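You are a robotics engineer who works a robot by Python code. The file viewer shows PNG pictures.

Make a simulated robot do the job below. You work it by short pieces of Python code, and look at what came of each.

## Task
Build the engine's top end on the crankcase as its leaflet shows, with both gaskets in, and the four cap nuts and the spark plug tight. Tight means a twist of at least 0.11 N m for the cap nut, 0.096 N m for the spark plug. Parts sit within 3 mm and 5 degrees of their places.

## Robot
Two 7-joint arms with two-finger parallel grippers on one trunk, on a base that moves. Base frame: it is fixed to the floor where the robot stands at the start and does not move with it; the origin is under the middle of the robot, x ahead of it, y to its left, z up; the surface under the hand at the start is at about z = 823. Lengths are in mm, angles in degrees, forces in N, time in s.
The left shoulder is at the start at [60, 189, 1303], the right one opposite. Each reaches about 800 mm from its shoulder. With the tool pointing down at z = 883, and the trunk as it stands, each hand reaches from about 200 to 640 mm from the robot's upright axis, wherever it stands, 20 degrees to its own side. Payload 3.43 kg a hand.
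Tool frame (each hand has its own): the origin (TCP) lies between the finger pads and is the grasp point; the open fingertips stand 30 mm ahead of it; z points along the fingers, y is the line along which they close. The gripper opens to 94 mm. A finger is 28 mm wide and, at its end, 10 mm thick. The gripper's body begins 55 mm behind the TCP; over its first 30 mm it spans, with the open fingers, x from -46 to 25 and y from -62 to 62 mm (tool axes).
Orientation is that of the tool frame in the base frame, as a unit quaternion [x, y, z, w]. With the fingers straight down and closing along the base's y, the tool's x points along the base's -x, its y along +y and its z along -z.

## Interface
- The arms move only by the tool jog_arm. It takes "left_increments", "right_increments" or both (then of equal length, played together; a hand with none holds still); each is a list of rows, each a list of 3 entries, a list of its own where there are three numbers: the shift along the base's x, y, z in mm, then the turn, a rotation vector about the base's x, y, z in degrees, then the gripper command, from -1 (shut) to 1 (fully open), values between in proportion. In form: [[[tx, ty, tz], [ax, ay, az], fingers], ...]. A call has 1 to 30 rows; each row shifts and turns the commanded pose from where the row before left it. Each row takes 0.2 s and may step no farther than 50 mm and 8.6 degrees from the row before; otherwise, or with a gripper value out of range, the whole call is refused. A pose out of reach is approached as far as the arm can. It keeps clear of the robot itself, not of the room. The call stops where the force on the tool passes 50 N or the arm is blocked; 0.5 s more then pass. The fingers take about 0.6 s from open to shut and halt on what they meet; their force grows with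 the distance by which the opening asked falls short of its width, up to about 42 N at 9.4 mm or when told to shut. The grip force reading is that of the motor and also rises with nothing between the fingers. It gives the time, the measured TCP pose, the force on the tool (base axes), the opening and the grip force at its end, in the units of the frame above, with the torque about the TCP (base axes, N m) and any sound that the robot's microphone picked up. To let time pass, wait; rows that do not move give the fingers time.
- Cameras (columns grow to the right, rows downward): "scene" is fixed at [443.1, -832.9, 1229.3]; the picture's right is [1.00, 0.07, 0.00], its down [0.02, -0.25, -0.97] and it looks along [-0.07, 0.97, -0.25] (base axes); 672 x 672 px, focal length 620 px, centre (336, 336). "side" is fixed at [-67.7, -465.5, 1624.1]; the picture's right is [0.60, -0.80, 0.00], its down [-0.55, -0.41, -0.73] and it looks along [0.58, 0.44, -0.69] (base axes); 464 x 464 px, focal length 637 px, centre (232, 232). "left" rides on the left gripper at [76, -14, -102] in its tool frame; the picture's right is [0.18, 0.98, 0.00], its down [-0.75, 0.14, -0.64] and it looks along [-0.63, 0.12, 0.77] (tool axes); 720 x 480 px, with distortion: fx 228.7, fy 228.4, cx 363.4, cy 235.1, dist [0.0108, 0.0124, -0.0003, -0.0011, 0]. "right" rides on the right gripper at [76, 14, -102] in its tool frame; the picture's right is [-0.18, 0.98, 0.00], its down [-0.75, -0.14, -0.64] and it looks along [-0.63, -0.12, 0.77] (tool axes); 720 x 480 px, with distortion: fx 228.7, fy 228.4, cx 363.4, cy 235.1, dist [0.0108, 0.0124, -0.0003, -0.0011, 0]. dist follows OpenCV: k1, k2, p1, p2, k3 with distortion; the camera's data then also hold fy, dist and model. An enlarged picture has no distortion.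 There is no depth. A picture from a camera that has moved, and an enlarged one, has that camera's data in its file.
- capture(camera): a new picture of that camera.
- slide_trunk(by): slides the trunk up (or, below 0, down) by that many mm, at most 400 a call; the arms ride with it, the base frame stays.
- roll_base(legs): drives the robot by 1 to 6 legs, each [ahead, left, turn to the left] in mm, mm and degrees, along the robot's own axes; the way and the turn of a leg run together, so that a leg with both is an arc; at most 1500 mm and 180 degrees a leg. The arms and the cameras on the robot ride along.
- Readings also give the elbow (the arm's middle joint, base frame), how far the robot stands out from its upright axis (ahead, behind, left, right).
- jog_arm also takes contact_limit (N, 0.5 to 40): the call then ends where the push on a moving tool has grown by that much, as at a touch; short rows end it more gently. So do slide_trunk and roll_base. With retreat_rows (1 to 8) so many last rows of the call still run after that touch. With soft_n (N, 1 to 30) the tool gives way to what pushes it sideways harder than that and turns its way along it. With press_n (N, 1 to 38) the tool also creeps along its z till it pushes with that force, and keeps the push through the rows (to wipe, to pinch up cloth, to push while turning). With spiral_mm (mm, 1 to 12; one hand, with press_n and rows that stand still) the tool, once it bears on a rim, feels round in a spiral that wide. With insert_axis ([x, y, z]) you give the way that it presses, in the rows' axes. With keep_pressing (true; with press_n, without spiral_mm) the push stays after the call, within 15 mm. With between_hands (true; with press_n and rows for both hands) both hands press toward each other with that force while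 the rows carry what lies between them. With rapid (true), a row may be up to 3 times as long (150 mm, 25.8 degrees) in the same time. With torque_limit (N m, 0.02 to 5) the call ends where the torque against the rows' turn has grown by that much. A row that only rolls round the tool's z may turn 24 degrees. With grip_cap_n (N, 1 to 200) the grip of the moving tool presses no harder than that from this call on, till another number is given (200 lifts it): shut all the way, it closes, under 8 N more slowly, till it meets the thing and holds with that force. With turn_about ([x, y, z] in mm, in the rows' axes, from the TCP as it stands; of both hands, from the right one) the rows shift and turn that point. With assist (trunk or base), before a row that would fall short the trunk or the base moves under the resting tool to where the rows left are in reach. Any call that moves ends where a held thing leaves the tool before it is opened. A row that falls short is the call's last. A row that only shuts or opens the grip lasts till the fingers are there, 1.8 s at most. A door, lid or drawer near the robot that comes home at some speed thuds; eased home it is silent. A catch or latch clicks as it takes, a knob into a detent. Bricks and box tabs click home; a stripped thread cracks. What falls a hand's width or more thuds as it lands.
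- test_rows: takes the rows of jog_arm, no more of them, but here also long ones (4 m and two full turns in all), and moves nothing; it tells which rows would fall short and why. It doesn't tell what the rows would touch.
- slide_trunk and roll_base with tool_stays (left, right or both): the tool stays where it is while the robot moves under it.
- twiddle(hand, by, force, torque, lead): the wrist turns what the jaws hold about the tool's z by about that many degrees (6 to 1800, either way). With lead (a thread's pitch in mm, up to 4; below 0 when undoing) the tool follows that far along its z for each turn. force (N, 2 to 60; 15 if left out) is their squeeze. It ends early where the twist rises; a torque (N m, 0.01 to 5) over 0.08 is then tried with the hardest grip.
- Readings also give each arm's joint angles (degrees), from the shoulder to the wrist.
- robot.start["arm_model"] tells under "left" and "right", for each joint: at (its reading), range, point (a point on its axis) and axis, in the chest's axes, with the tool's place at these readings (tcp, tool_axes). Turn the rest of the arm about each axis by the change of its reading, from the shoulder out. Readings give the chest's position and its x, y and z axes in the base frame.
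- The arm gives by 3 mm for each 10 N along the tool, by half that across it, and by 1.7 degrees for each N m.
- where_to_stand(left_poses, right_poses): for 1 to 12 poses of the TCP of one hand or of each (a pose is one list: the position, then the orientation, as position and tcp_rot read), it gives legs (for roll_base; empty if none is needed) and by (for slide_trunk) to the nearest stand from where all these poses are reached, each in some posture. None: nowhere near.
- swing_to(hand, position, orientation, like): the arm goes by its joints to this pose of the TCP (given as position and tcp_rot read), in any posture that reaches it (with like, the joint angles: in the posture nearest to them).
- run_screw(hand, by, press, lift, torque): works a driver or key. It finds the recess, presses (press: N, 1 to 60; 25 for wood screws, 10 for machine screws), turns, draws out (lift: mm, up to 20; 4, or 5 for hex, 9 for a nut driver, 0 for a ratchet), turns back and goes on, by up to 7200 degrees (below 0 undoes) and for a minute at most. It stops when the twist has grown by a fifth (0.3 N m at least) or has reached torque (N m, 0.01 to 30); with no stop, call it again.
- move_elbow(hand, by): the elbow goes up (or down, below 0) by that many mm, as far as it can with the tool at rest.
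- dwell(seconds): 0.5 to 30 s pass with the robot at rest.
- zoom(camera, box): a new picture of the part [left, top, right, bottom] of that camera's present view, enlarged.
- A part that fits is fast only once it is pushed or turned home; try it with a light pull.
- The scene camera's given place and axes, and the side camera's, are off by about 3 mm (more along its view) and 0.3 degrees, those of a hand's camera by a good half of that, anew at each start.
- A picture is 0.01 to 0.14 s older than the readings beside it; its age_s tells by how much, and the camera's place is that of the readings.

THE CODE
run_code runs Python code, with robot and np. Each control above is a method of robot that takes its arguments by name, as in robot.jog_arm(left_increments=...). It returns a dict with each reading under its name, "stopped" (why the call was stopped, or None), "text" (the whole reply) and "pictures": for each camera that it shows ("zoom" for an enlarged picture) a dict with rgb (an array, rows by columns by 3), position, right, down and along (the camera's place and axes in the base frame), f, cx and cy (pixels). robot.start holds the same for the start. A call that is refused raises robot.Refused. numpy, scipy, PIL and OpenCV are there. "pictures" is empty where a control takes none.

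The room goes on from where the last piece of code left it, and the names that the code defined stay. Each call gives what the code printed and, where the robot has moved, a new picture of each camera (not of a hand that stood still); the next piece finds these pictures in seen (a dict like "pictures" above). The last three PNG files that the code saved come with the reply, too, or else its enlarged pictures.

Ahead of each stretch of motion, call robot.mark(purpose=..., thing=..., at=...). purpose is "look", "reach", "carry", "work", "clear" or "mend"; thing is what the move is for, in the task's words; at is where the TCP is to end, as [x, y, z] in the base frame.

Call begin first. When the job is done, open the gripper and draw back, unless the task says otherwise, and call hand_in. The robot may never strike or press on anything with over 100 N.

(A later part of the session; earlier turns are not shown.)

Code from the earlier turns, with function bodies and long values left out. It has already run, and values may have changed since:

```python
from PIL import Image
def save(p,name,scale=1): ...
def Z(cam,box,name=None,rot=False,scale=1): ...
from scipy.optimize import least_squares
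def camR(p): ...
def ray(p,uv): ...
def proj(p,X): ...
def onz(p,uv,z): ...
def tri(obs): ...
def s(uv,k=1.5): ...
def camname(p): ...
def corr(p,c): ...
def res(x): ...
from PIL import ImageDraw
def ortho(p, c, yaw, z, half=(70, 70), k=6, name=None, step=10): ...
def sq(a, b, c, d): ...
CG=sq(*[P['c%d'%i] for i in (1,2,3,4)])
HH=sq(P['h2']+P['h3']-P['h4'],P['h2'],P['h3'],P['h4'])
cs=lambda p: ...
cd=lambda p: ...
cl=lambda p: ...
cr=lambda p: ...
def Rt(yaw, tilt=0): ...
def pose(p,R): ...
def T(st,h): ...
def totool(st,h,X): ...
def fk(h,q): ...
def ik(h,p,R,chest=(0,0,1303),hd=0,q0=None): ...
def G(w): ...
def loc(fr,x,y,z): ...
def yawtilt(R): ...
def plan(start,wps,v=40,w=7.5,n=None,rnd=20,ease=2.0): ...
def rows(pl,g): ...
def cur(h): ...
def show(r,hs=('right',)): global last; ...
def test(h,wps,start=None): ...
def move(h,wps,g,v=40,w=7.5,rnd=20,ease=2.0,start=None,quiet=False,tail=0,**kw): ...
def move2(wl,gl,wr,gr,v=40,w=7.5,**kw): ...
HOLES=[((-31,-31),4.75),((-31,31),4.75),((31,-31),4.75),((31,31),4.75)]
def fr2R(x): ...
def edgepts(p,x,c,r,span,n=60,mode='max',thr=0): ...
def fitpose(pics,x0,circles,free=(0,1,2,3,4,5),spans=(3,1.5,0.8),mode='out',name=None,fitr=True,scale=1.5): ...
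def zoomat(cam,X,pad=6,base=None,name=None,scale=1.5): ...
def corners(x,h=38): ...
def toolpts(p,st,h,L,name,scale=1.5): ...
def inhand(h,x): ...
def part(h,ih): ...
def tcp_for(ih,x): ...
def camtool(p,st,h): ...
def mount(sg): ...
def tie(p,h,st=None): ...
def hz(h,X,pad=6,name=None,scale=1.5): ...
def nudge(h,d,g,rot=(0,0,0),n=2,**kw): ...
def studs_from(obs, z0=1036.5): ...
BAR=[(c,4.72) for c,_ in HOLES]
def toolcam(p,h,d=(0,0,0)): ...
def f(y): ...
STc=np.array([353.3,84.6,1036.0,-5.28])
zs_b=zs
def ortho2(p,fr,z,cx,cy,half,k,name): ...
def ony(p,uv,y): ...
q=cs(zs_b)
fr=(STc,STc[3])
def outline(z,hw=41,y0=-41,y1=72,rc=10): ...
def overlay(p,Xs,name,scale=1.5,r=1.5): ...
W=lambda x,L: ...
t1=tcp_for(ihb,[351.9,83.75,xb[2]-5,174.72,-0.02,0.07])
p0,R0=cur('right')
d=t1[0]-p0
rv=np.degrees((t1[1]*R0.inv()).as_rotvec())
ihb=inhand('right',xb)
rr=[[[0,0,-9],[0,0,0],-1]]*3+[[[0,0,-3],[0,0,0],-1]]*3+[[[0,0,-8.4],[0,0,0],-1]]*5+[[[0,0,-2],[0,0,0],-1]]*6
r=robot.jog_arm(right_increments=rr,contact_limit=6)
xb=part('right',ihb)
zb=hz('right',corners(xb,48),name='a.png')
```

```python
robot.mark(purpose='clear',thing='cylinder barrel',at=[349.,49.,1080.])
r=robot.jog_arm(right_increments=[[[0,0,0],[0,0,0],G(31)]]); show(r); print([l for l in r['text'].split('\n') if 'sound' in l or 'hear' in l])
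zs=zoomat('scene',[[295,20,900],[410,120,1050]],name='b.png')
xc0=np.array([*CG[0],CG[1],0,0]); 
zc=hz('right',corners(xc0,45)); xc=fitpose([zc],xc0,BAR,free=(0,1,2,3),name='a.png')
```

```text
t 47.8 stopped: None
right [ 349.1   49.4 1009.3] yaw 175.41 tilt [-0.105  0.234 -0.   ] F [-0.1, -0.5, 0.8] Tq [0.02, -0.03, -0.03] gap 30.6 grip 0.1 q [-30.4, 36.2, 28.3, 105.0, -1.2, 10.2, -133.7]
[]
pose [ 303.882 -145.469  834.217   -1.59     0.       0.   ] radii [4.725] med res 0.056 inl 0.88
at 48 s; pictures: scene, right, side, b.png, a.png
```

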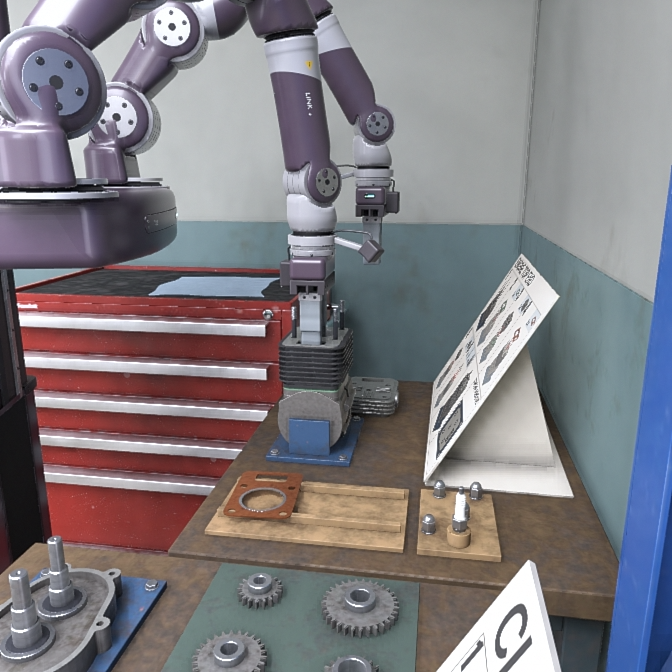

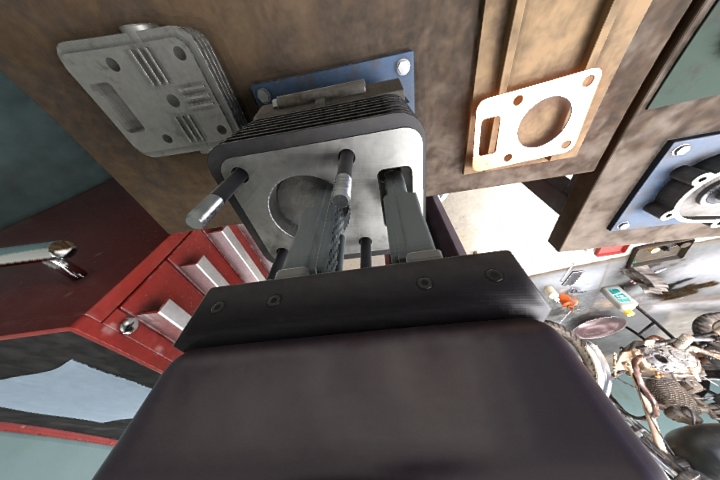

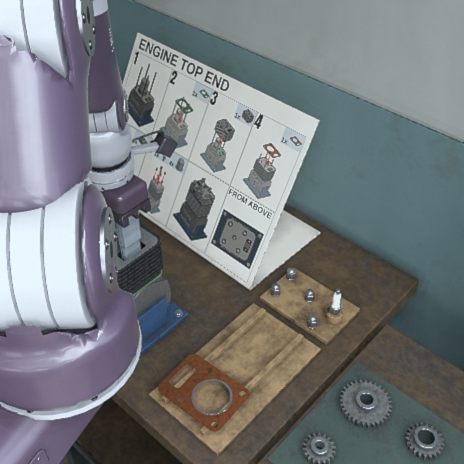

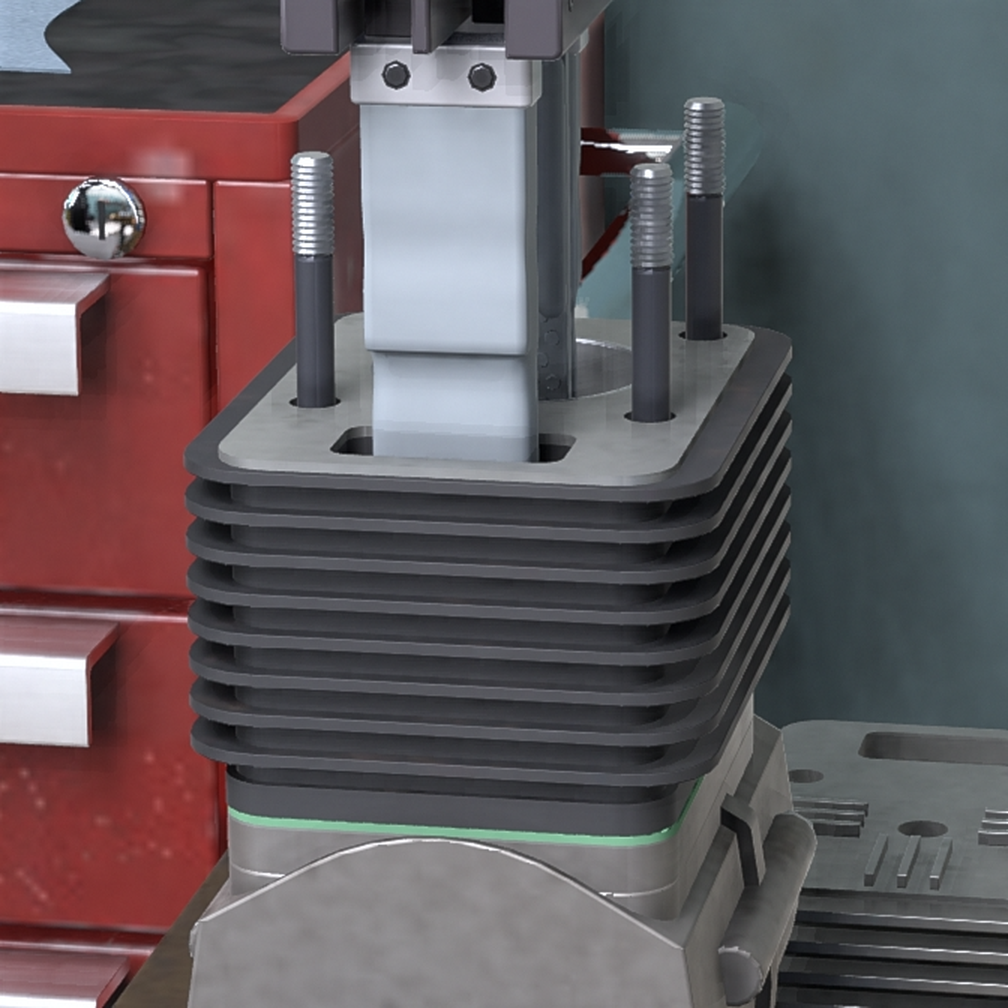

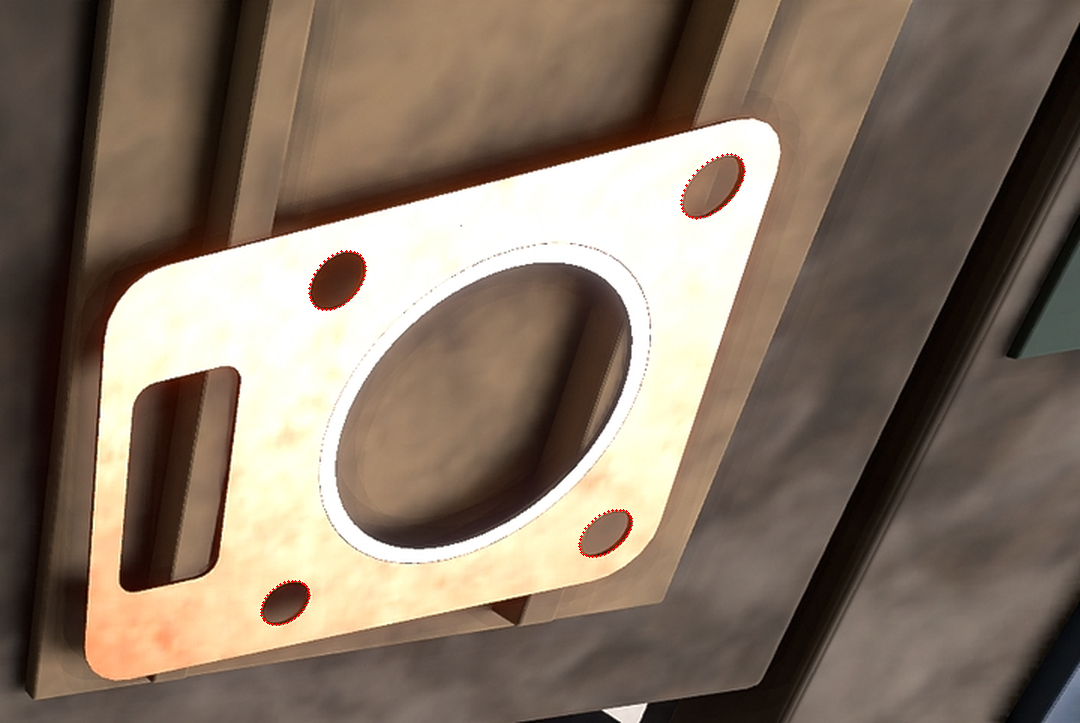

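```python
p0,R0=cur('right')
Rc_=Rt(xc[3]+90); pc=loc((xc,xc[3]),0,12,835.3-5+30)
wps=[(p0+[0,0,38],R0),(p0+[-8,-80,40],Rt(160)),(pc+[0,0,75],Rc_),(pc+[0,0,28],Rc_)]
pl=plan(cur('right'),wps,v=32,w=7.8,rnd=10); n=len(pl); print(n)
rr=rows(pl,[G(31) if i<6 else 1.0 for i in range(n)]); t=robot.test_rows(right_increments=rr)['text']; print(t)
print(np.cumsum([a[0] for a in rr],0)[:7])
robot.mark(purpose='reach',thing='copper head gasket',at=[float(a) for a in pc])
r=robot.jog_arm(right_increments=rr); show(r)
zc=hz('right',corners(xc,45)); xc=fitpose([zc],xc,BAR,name='a.png')
```

```text
17
every row is in reach
[[  -0.      -0.003    7.649]
 [  -0.133   -1.335   29.3  ]
 [  -2.313  -23.128   38.544]
 [  -5.354  -53.534   39.334]
 [  -8.564  -79.916   37.49 ]
 [ -12.348  -92.125   26.563]
 [ -16.191 -102.847   14.683]]
t 52.2 stopped: None
right [ 305.2 -132.8  889.8] yaw 88.54 tilt [-0.078  0.244 -0.   ] F [-0.5, 0.1, -0.4] Tq [0.03, -0.01, 0.05] gap 93.7 grip 0.1 q [0.6, 51.4, 41.7, 108.1, 0.5, -21.1, -79.4]
pose [ 303.783 -144.219  835.345   -1.619   -0.018   -0.094] radii [4.753] med res 0.050 inl 0.83
at 52 s; pictures: scene, right, side, a.png
```

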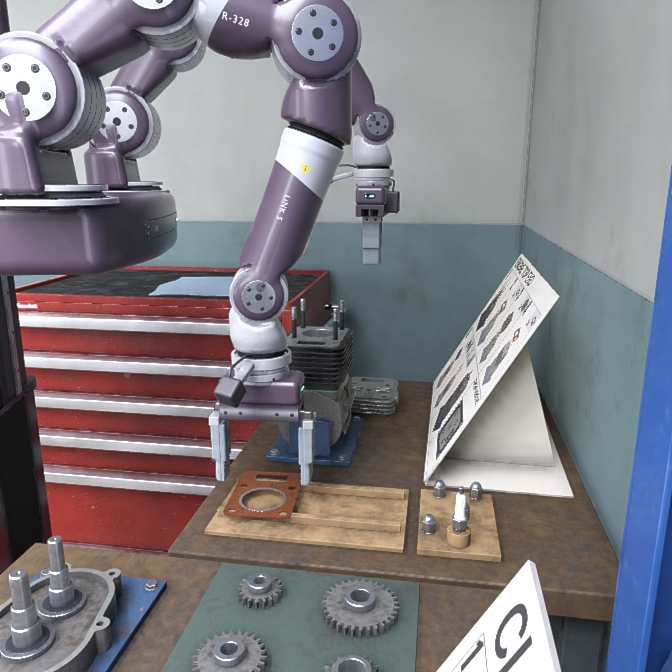

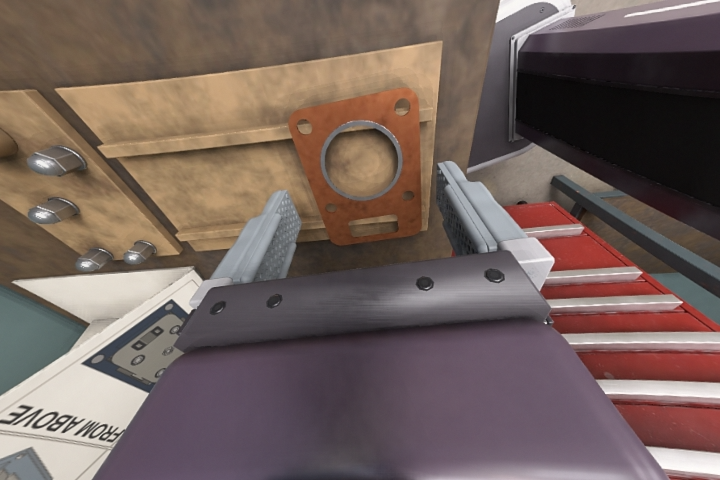

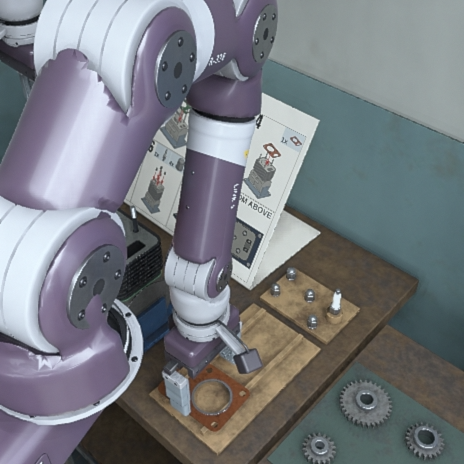

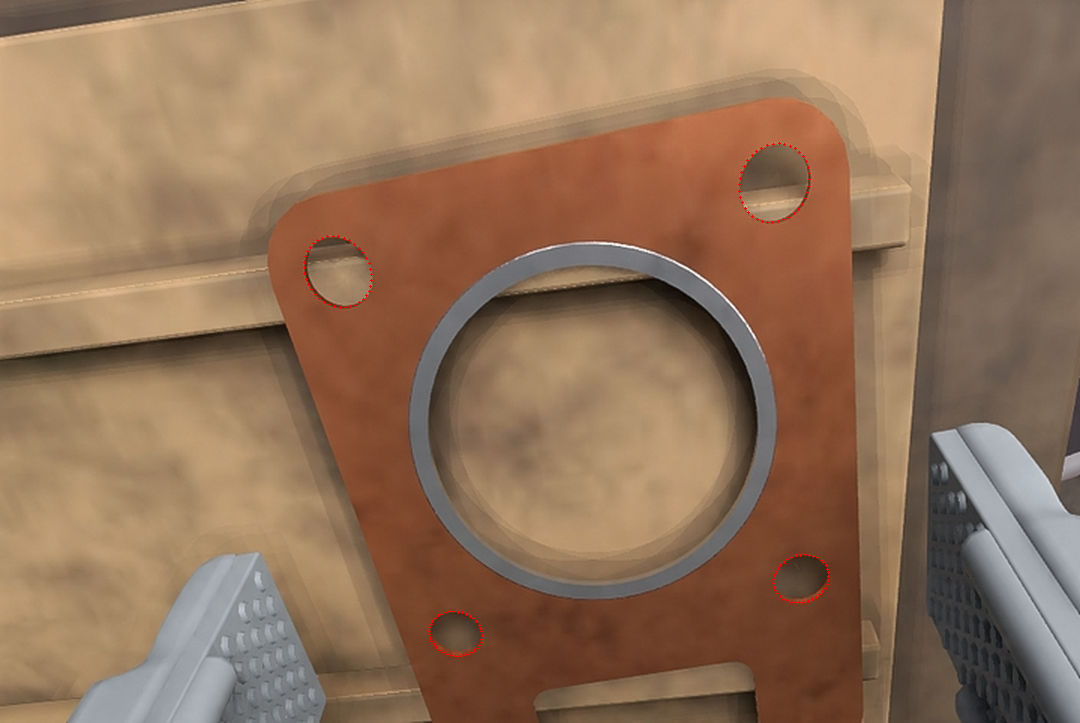

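```python
Rc_=Rt(xc[3]+90); pc=loc((xc,xc[3]),0,12,xc[2]-5.5+30)
r=move('right',[(np.r_[pc[:2],pc[2]+16],Rc_),(pc,Rc_)],1.0,v=8,ease=1.0,rnd=3,contact_limit=5)
assert not r['stopped']
r=robot.jog_arm(right_increments=[[[0,0,0],[0,0,0],-1]],grip_cap_n=15); show(r)
zc=hz('right',corners(xc,45)); xc=fitpose([zc],xc,BAR,spans=(4,1.5,.8),name='a.png'); ihc=inhand('right',xc); print(ihc[0])
assert 79<r['right_finger_gap']<83
STc=np.array([352.6,84.2,1036.0,-5.28])
tgt=tcp_for(ihc,[STc[0],STc[1],STc[2]+9,STc[3]+180,0,0]); print(tgt[0],yawtilt(tgt[1]))
p0,R0=cur('right')
wps=[(p0+[0,0,45],Rt(80)),(np.array([330,-85,1000.]),Rt(10)),(np.array([345,-20,1088.]),Rt(-50)),(tgt[0]+[0,-8,14],Rt(-92)),(tgt[0],tgt[1])]
pl=plan(cur('right'),wps,v=32,w=8.2,rnd=12,ease=2); print(len(pl)); rr=rows(pl,-1)
t=robot.test_rows(right_increments=rr)['text']; print(t)
```

```text
t 53.9 stopped: None
right [ 305.1 -133.   859.9] yaw 88.54 tilt [-0.328 -0.32   0.001] F [-0.2, 1.1, -0.2] Tq [-0.02, 0.01, -0.01] gap 93.7 grip 0.0 q [0.8, 57.5, 42.1, 102.5, -0.9, -22.0, -78.4]
t 55.3 stopped: None
right [ 305.4 -132.7  859.8] yaw 88.54 tilt [-0.084 -0.242  0.   ] F [0.7, -0.7, 3.2] Tq [0.09, -0.03, -0.03] gap 81.0 grip 12.1 q [0.7, 57.5, 42.2, 102.4, -0.7, -22.2, -78.4]
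pose [ 305.109 -144.992  835.595   -1.469   -0.041   -0.058] radii [4.741] med res 0.054 inl 0.82
[12.398 -0.058 24.153]
[ 351.47    71.974 1069.214] (np.float64(-95.26943112715388), array([-0.142, -0.283,  0.   ]))
25
every row is in reach
at 55 s; pictures: scene, right, side, a.png
```

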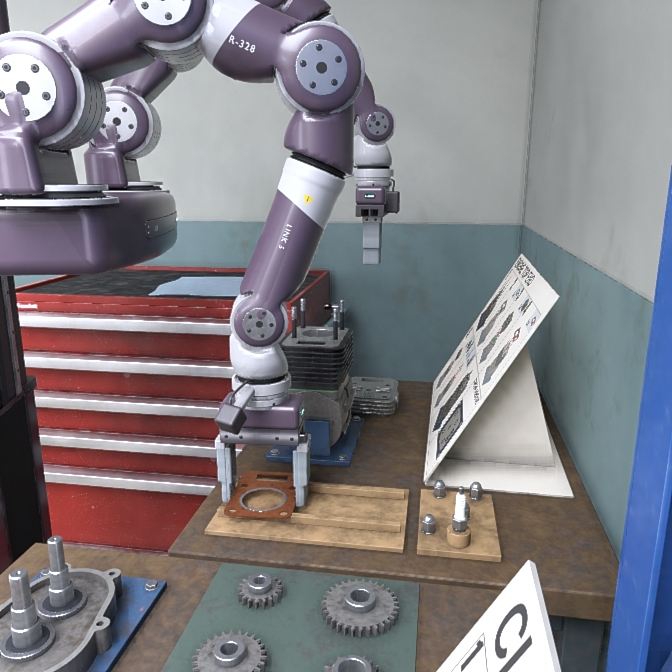

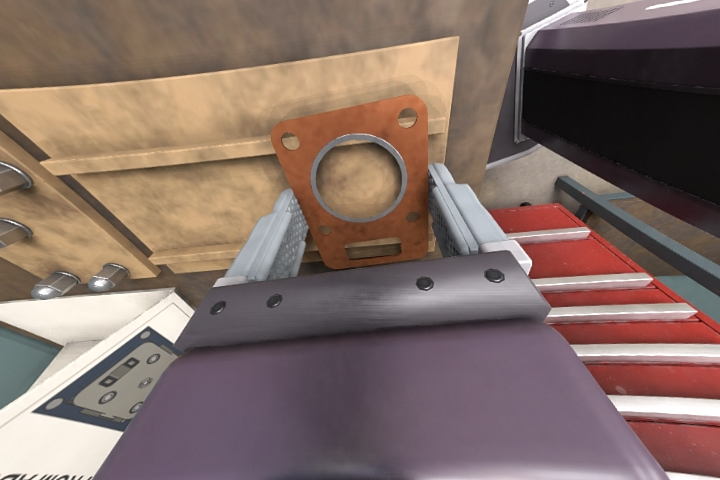

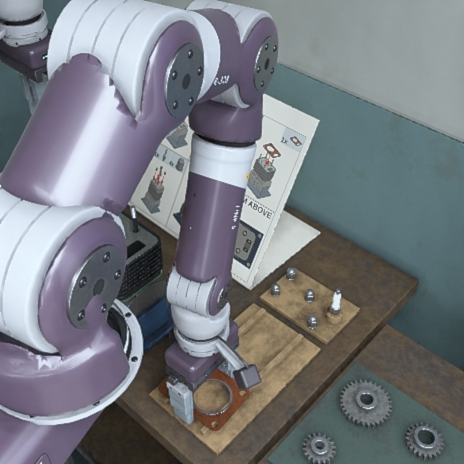

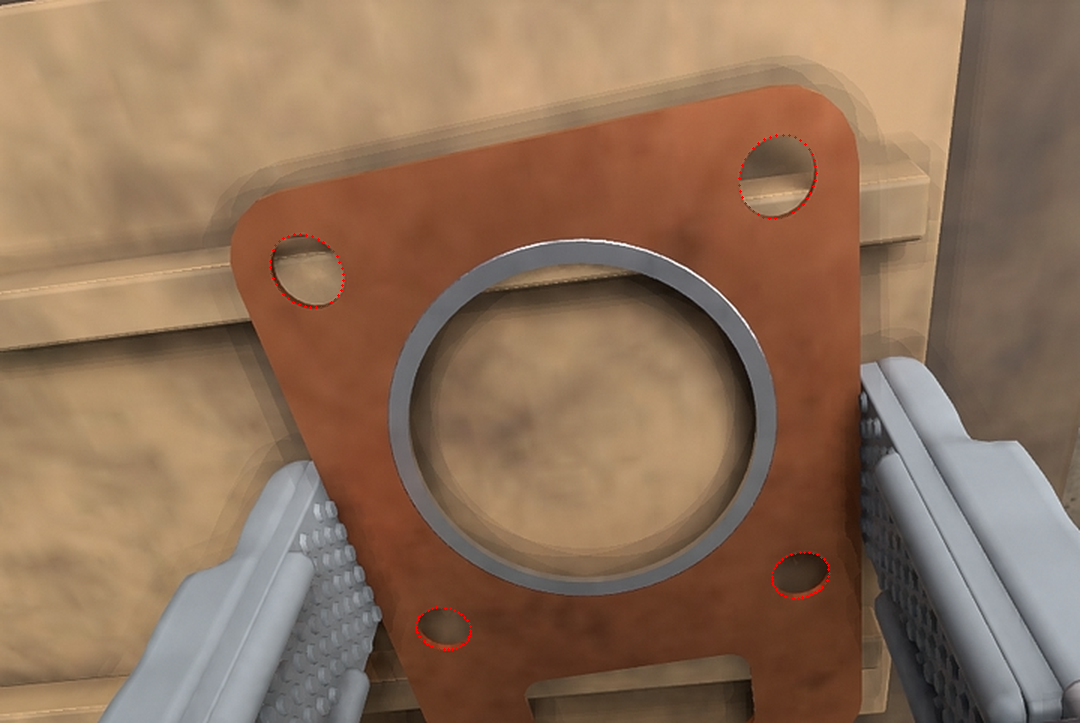

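```python
robot.mark(purpose='carry',thing='copper head gasket onto the studs',at=[351.5,72.,1016.])
r=robot.jog_arm(right_increments=rr); show(r)
xc=part('right',ihc); zc=hz('right',corners(xc,42)); xc=fitpose([zc],xc,BAR,name='a.png'); ihc=inhand('right',xc); print(ihc[0])
fc=(xc,xc[3]+180)
za=hz('right',[loc(fc,-31,31,xc[2])],pad=22,name='b.png'); zb=hz('right',[loc(fc,31,31,xc[2])],pad=22,name='c.png')
```

```text
t 60.8 stopped: None
right [ 351.4   73.  1068. ] yaw -95.51 tilt [ 0.061 -0.409 -0.   ] F [-0.6, 0.7, -0.9] Tq [0.01, 0.01, 0.0] gap 81.0 grip 12.2 q [-33.1, 42.4, -1.6, 121.4, -0.8, 18.1, 139.5]
pose [ 352.468   85.207 1043.748  174.503    0.075   -0.148] radii [4.728] med res 0.037 inl 0.94
[12.425 -0.084 24.164]
at 61 s; pictures: scene, right, side, a.png, b.png, c.png
```

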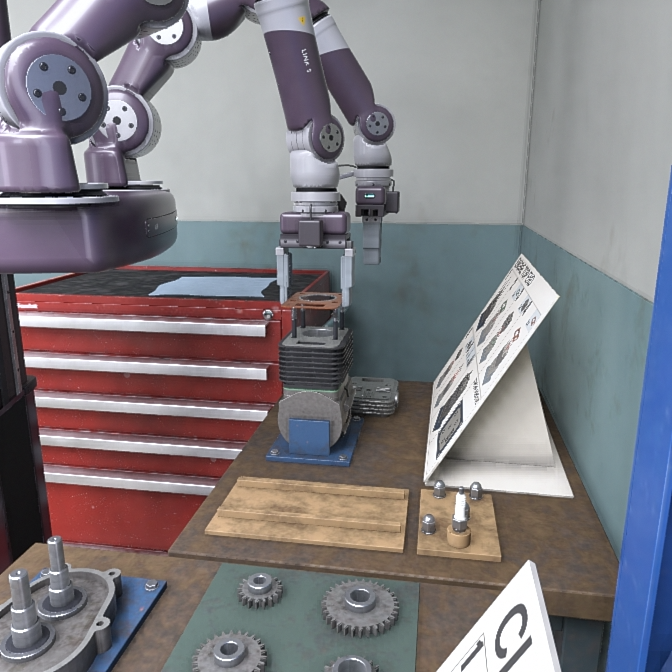

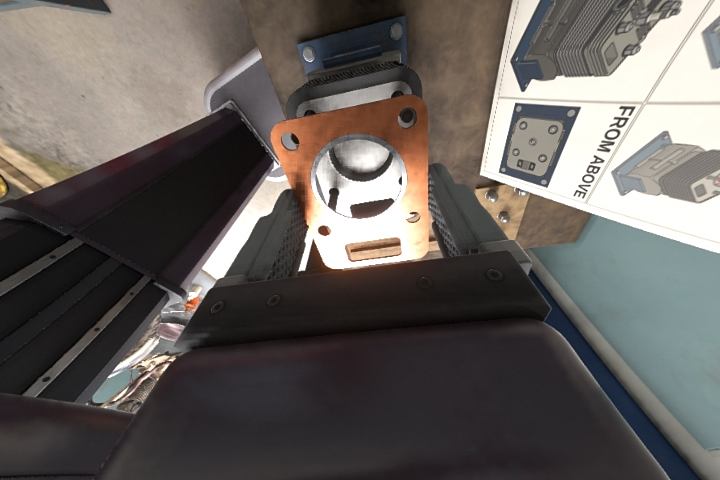

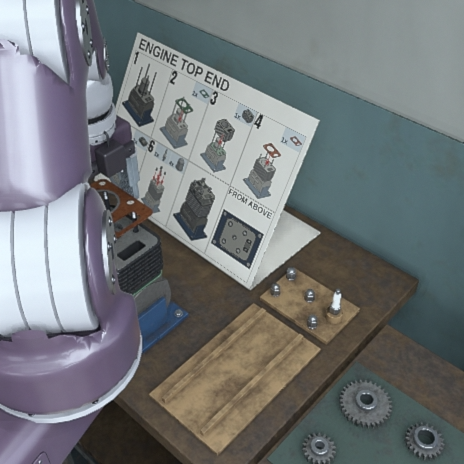

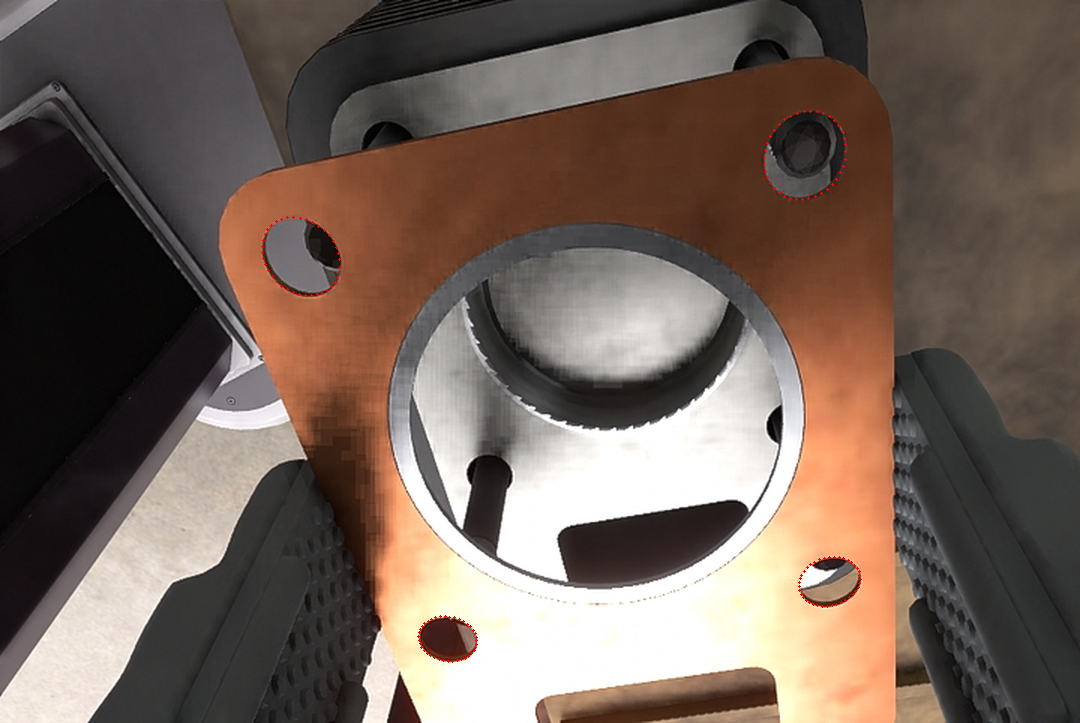

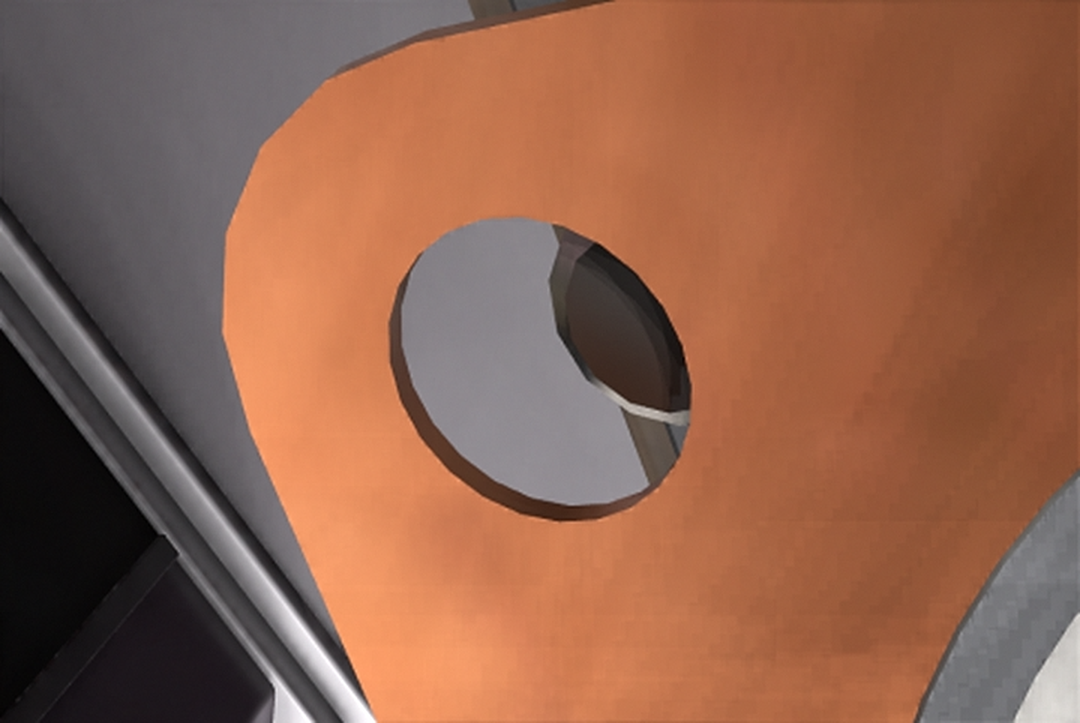

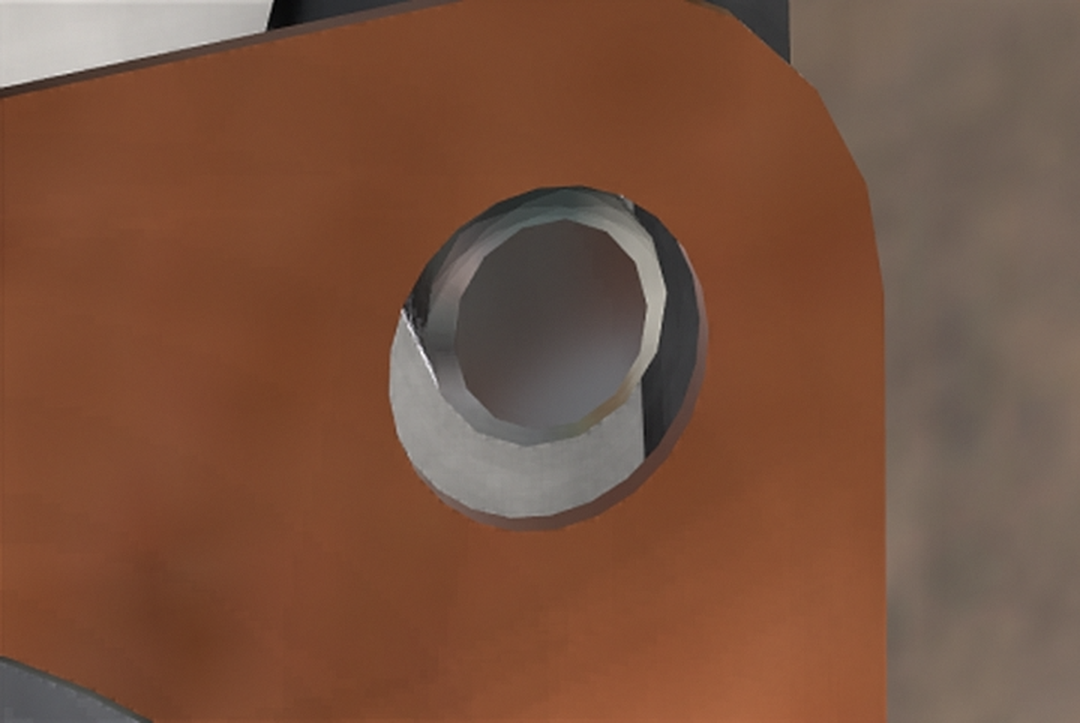

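```python
eD=[(566,218),(607,231),(637,264),(647,309),(635,360),(607,403),(568,428),(525,430),(485,412),(459,372),(455,325),(467,277),(493,241),(527,222)]
eB=[(565,300),(573,259),(571,341),(598,376),(634,400),(672,412)]
def f(y):
    r=[]
    for p,e,l in ((zb,eD,(31,31)),(za,eB,(-31,31))):
        c=loc((y,y[3]),*l,y[2]); r+=[np.linalg.norm(onz(p,s(u),y[2])-c)-y[4] for u in e]
    return np.array(r)
sol=least_squares(f,[353,84,1036,-5.3,3]); xs=sol.x; print(xs,np.abs(sol.fun).max()); print(xs[:3]-xc[:3],xs[3]+180-xc[3])
```

```text
[ 353.746   83.614 1034.588   -5.35     3.13 ] 0.09005961941109986
[ 1.278 -1.592 -9.161] 0.1473303884066013
at 61 s; pictures: none, as the robot has not moved
```

```python
r=nudge('right',[1.28,-1.55,-6.0],-1,rot=(0,0,0.15),contact_limit=3)
xc=part('right',ihc); zc=hz('right',corners(xc,42)); xc=fitpose([zc],xc,BAR,name='a.png'); ihc=inhand('right',xc); print(ihc[0])
fc=(xc,xc[3]+180)
za=hz('right',[loc(fc,-31,31,xc[2])],pad=22,name='b.png'); zb=hz('right',[loc(fc,31,31,xc[2])],pad=22,name='c.png')
```

```text
t 61.5 stopped: None
right [ 354.2   71.5 1062.2] yaw -95.51 tilt [ 0.061 -0.409 -0.   ] F [0.0, -0.7, -0.5] Tq [-0.01, 0.0, -0.01] gap 81.0 grip 12.2 q [-32.7, 43.2, -1.3, 121.0, -0.7, 17.3, 139.0]
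pose [ 355.241   83.674 1037.853  174.499    0.078   -0.119] radii [4.747] med res 0.035 inl 0.86
[12.391 -0.107 24.259]
at 62 s; pictures: scene, right, side, a.png, b.png, c.png
```

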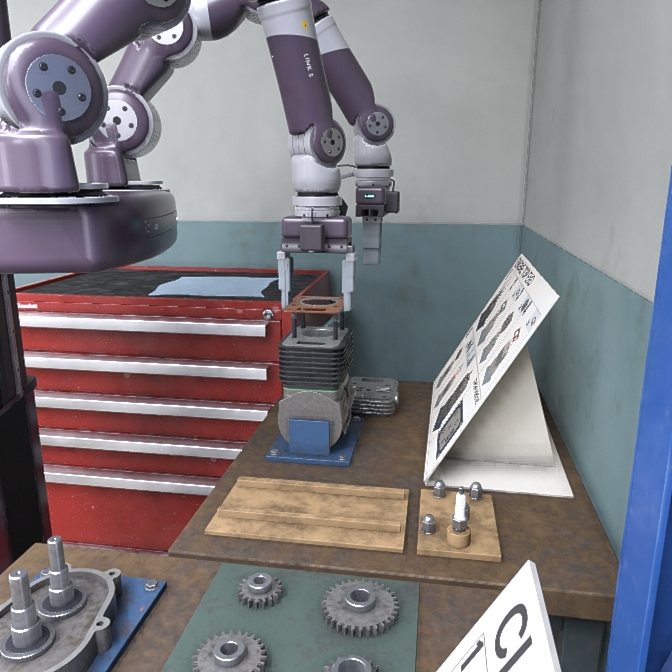

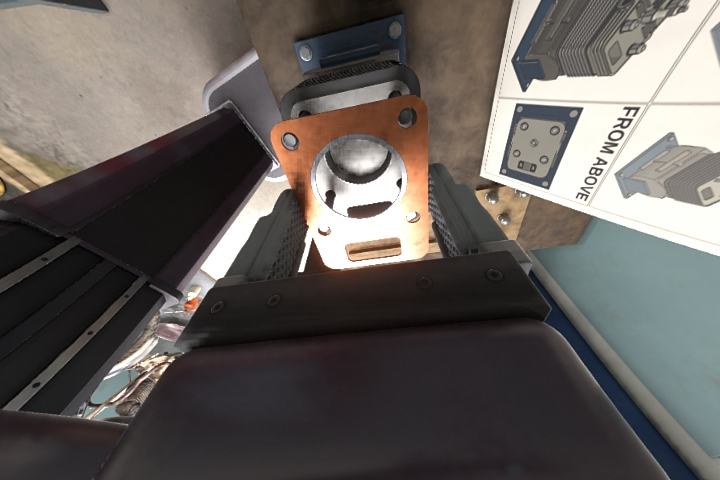

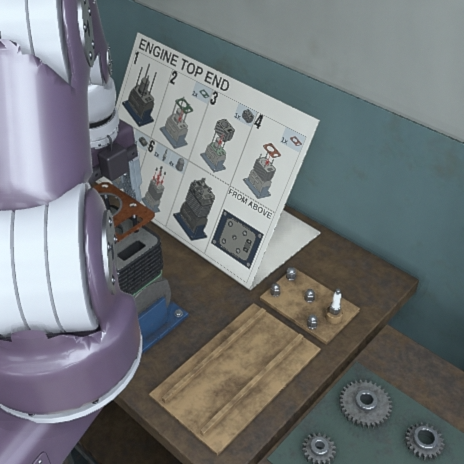

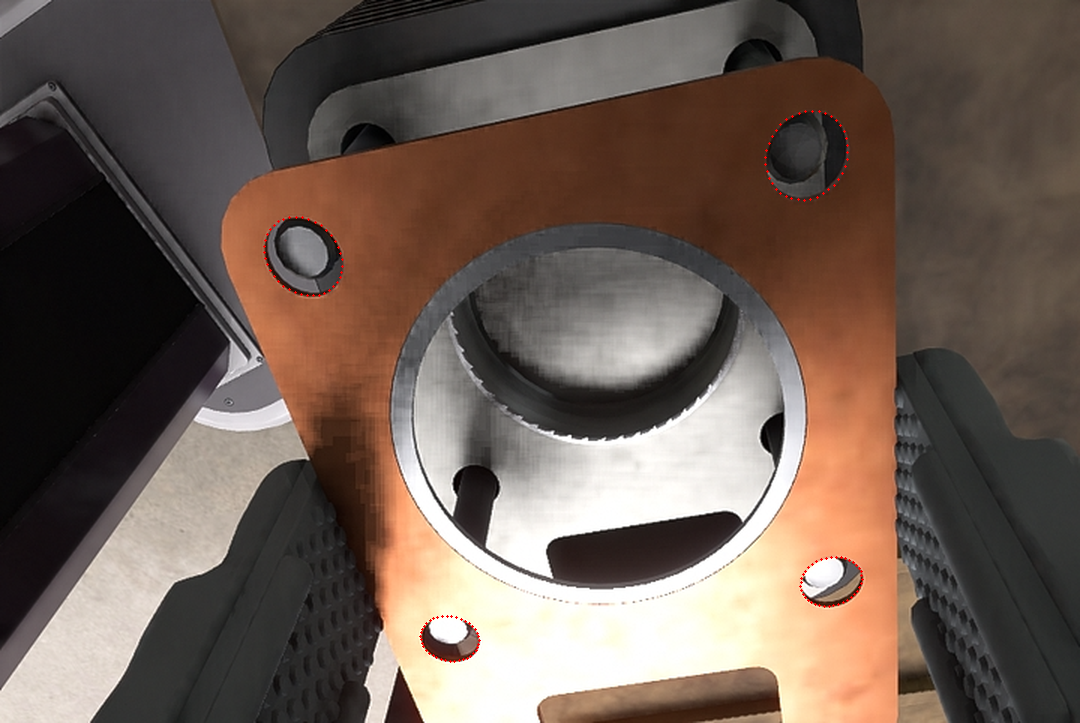

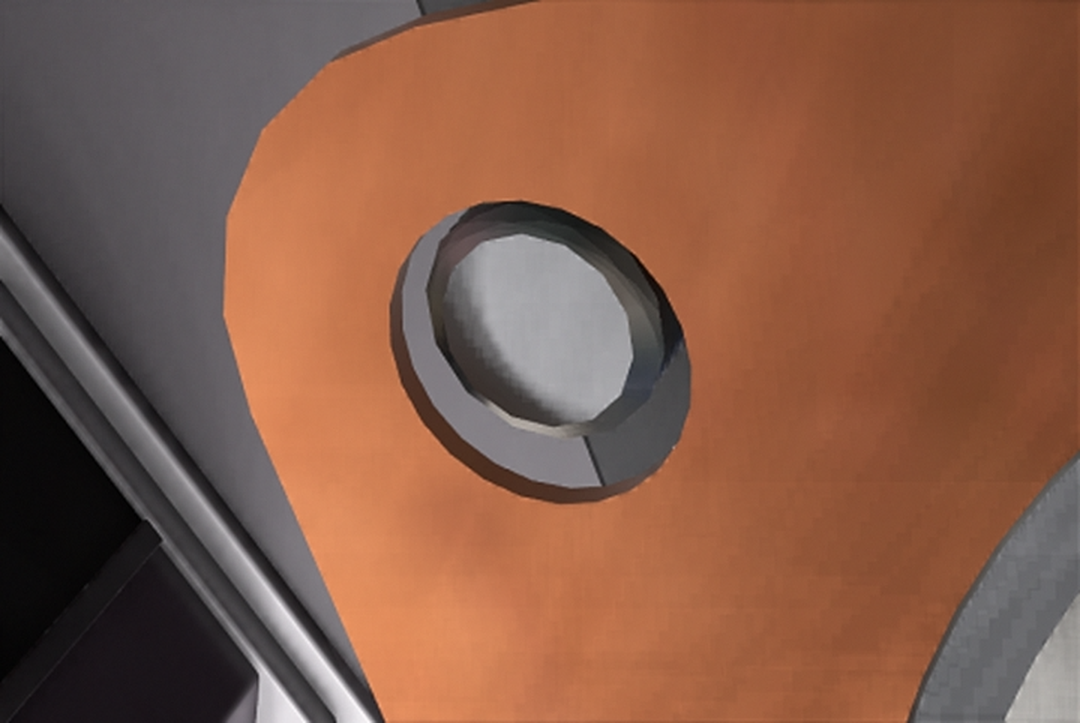

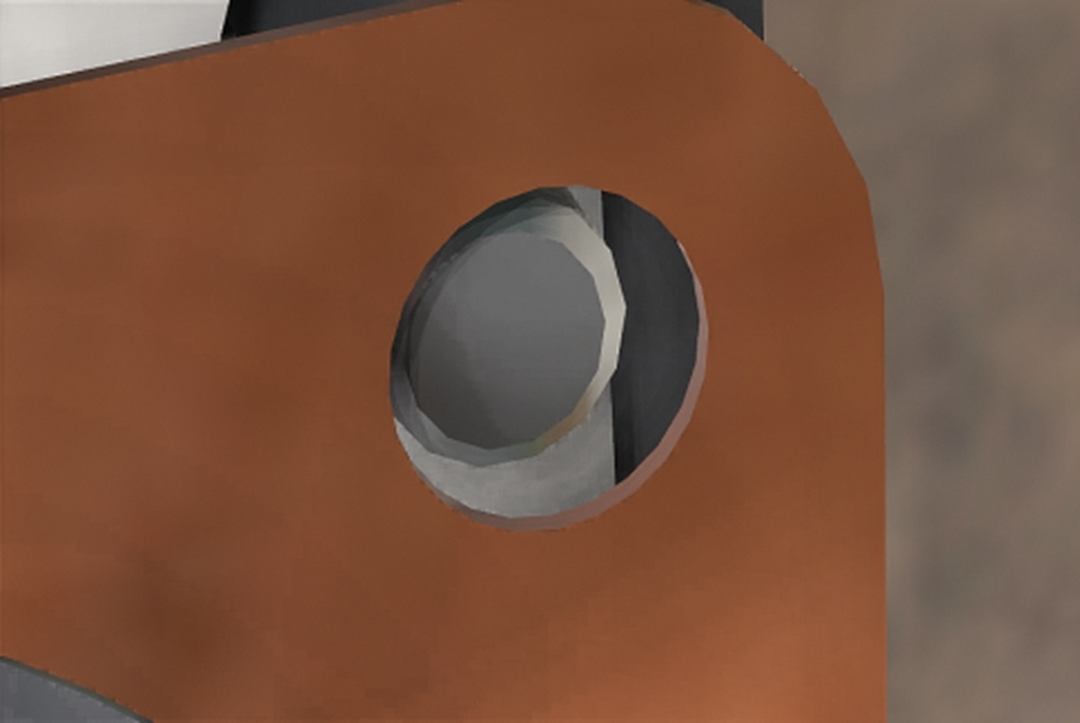

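```python
xs=studs_from([(za,s((537,330)),(-31,31)),(zb,s((508,341)),(31,31)),(zc,s((448,630)),(-31,-31)),(zc,s((824,573)),(31,-31))],1035); d=xs[:3]-xc[:3]; print(d,xs[3]+180-xc[3])
rr=[[[0.75*d[0],0.75*d[1],-0.5],[0,0,0],-1],[[0,0,-2.5],[0,0,0],-1],[[0,0,-3],[0,0,0],-1]]+[[[0,0,-9],[0,0,0],-1]]*4+[[[0,0,-1.5],[0,0,0],-1]]*4
rr=[[list(map(float,a)),b,c] for a,b,c in rr]
r=robot.jog_arm(right_increments=rr,contact_limit=3); show(r)
zs=zoomat('scene',[[295,20,950],[410,120,1050]],name='b.png')
```

```text
studs [ 354.521   83.803 1035.316   -5.439] res [ 0.065 -0.001  0.005  0.043 -0.022 -0.07  -0.048  0.027]
[-0.72   0.129 -2.537] 0.061900631286107455
t 64.4 stopped: stopped in row 9 (right hand): the force on the tool changed by as much as was asked; the commanded pose now lies on the row's line, as far along as the tool got
right [ 350.9   72.7 1021.5] yaw -95.43 tilt [-0.015 -0.324  0.   ] F [0.3, -0.1, -0.2] Tq [0.02, -0.03, 0.0] gap 81.0 grip 12.5 q [-32.9, 48.9, 1.4, 118.2, -1.2, 11.7, 139.6]
at 64 s; pictures: scene, right, side, b.png
```

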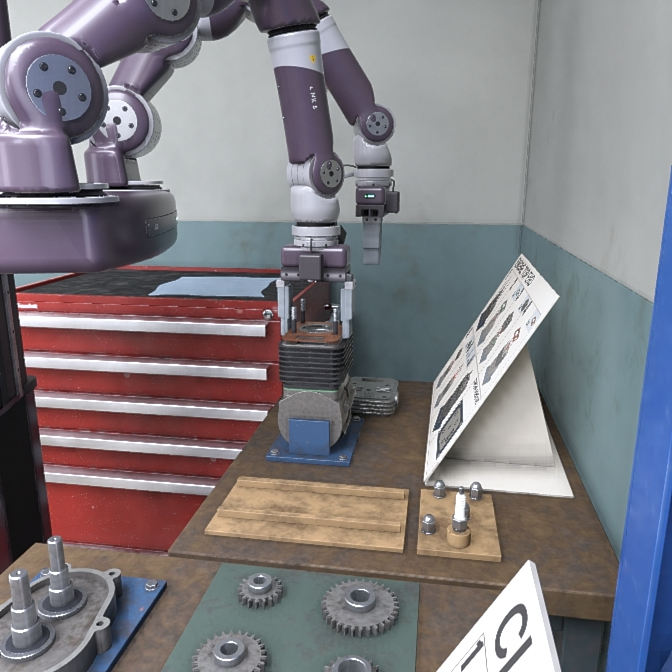

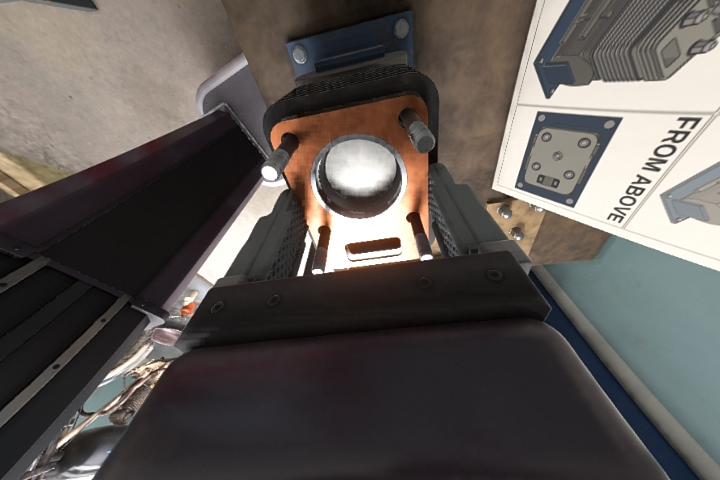

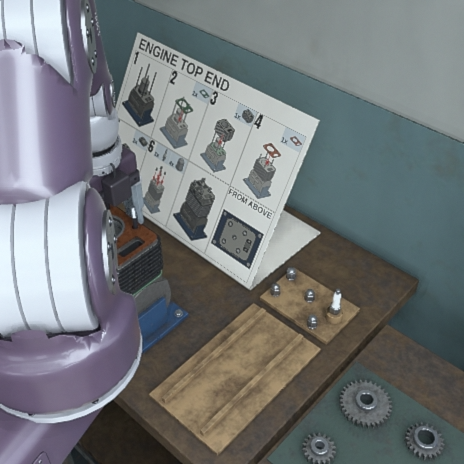

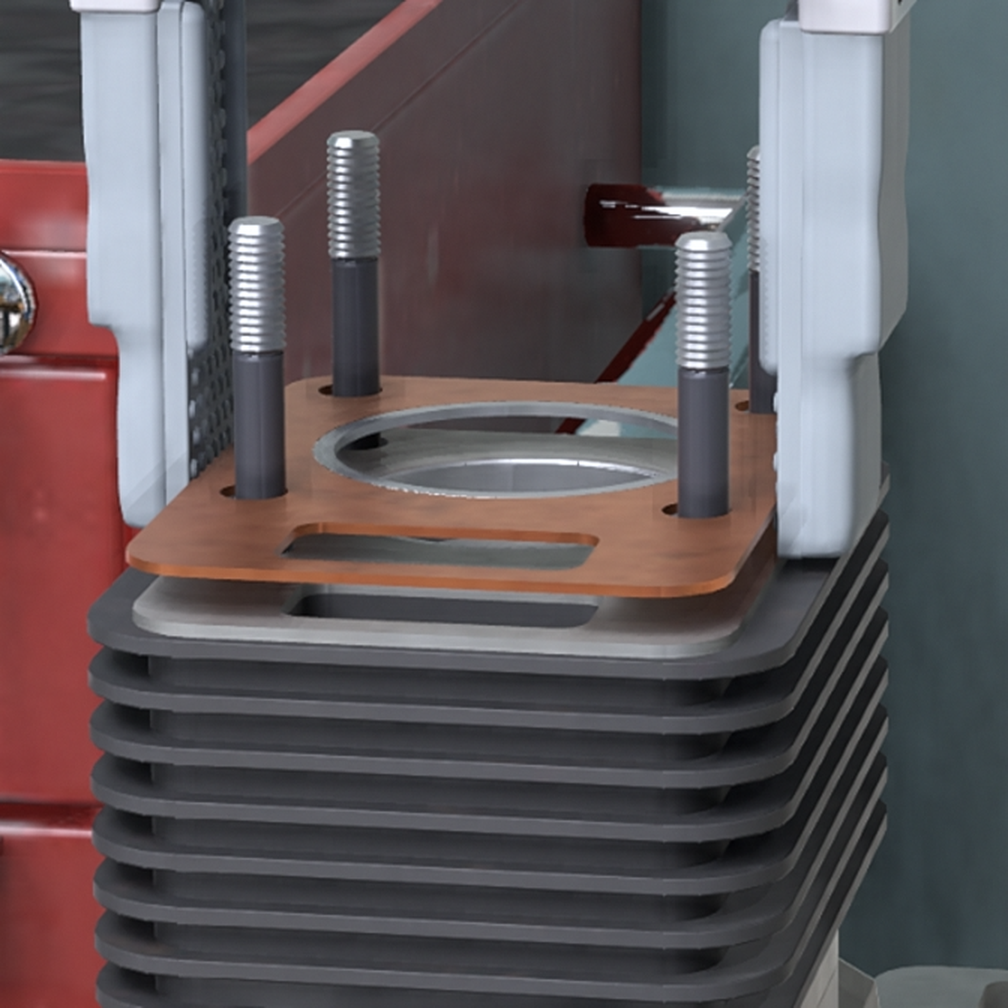

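```python
robot.mark(purpose='clear',thing='copper head gasket',at=[351.,72.,1085.])
r=robot.jog_arm(right_increments=[[[0,0,0],[0,0,0],1.0]],grip_cap_n=200); show(r,('right','left'))
zs=zoomat('scene',[[295,20,950],[410,120,1050]],name='b.png')
xh0=np.array([*HH[0],HH[1],0,0]); HEAD=[(c,4.72) for c,_ in HOLES]+[((0,0),5.6)]
zh=hz('left',corners(xh0,45)); xh=fitpose([zh],xh0,HEAD,free=(0,1,2,3),name='a.png',spans=(4,1.5,.8))
zfl=Z('left',[325,165,415,225],'c.png',False,1.5)
```

```text
t 65.0 stopped: None
right [ 350.9   72.5 1021.6] yaw -95.43 tilt [ 0.054 -0.57  -0.   ] F [0.4, 0.3, -0.1] Tq [-0.01, -0.01, -0.02] gap 94.1 grip 0.0 q [-32.9, 48.9, 1.3, 118.2, -1.1, 11.8, 139.5]
left [ 430.1  281.3 1102.8] yaw -5.73 tilt [-0.006 -0.114  0.   ] F [0.0, -0.6, 0.2] Tq [0.02, 0.01, -0.02] gap 13.3 grip 0.0 q [0.7, 30.3, 22.9, 92.2, 0.0, 34.5, -16.6]
pose [431.934 221.443 852.932  -5.631   0.      0.   ] radii [4.734 5.545] med res 0.036 inl 0.96
at 65 s; pictures: scene, right, side, b.png, a.png, c.png
```

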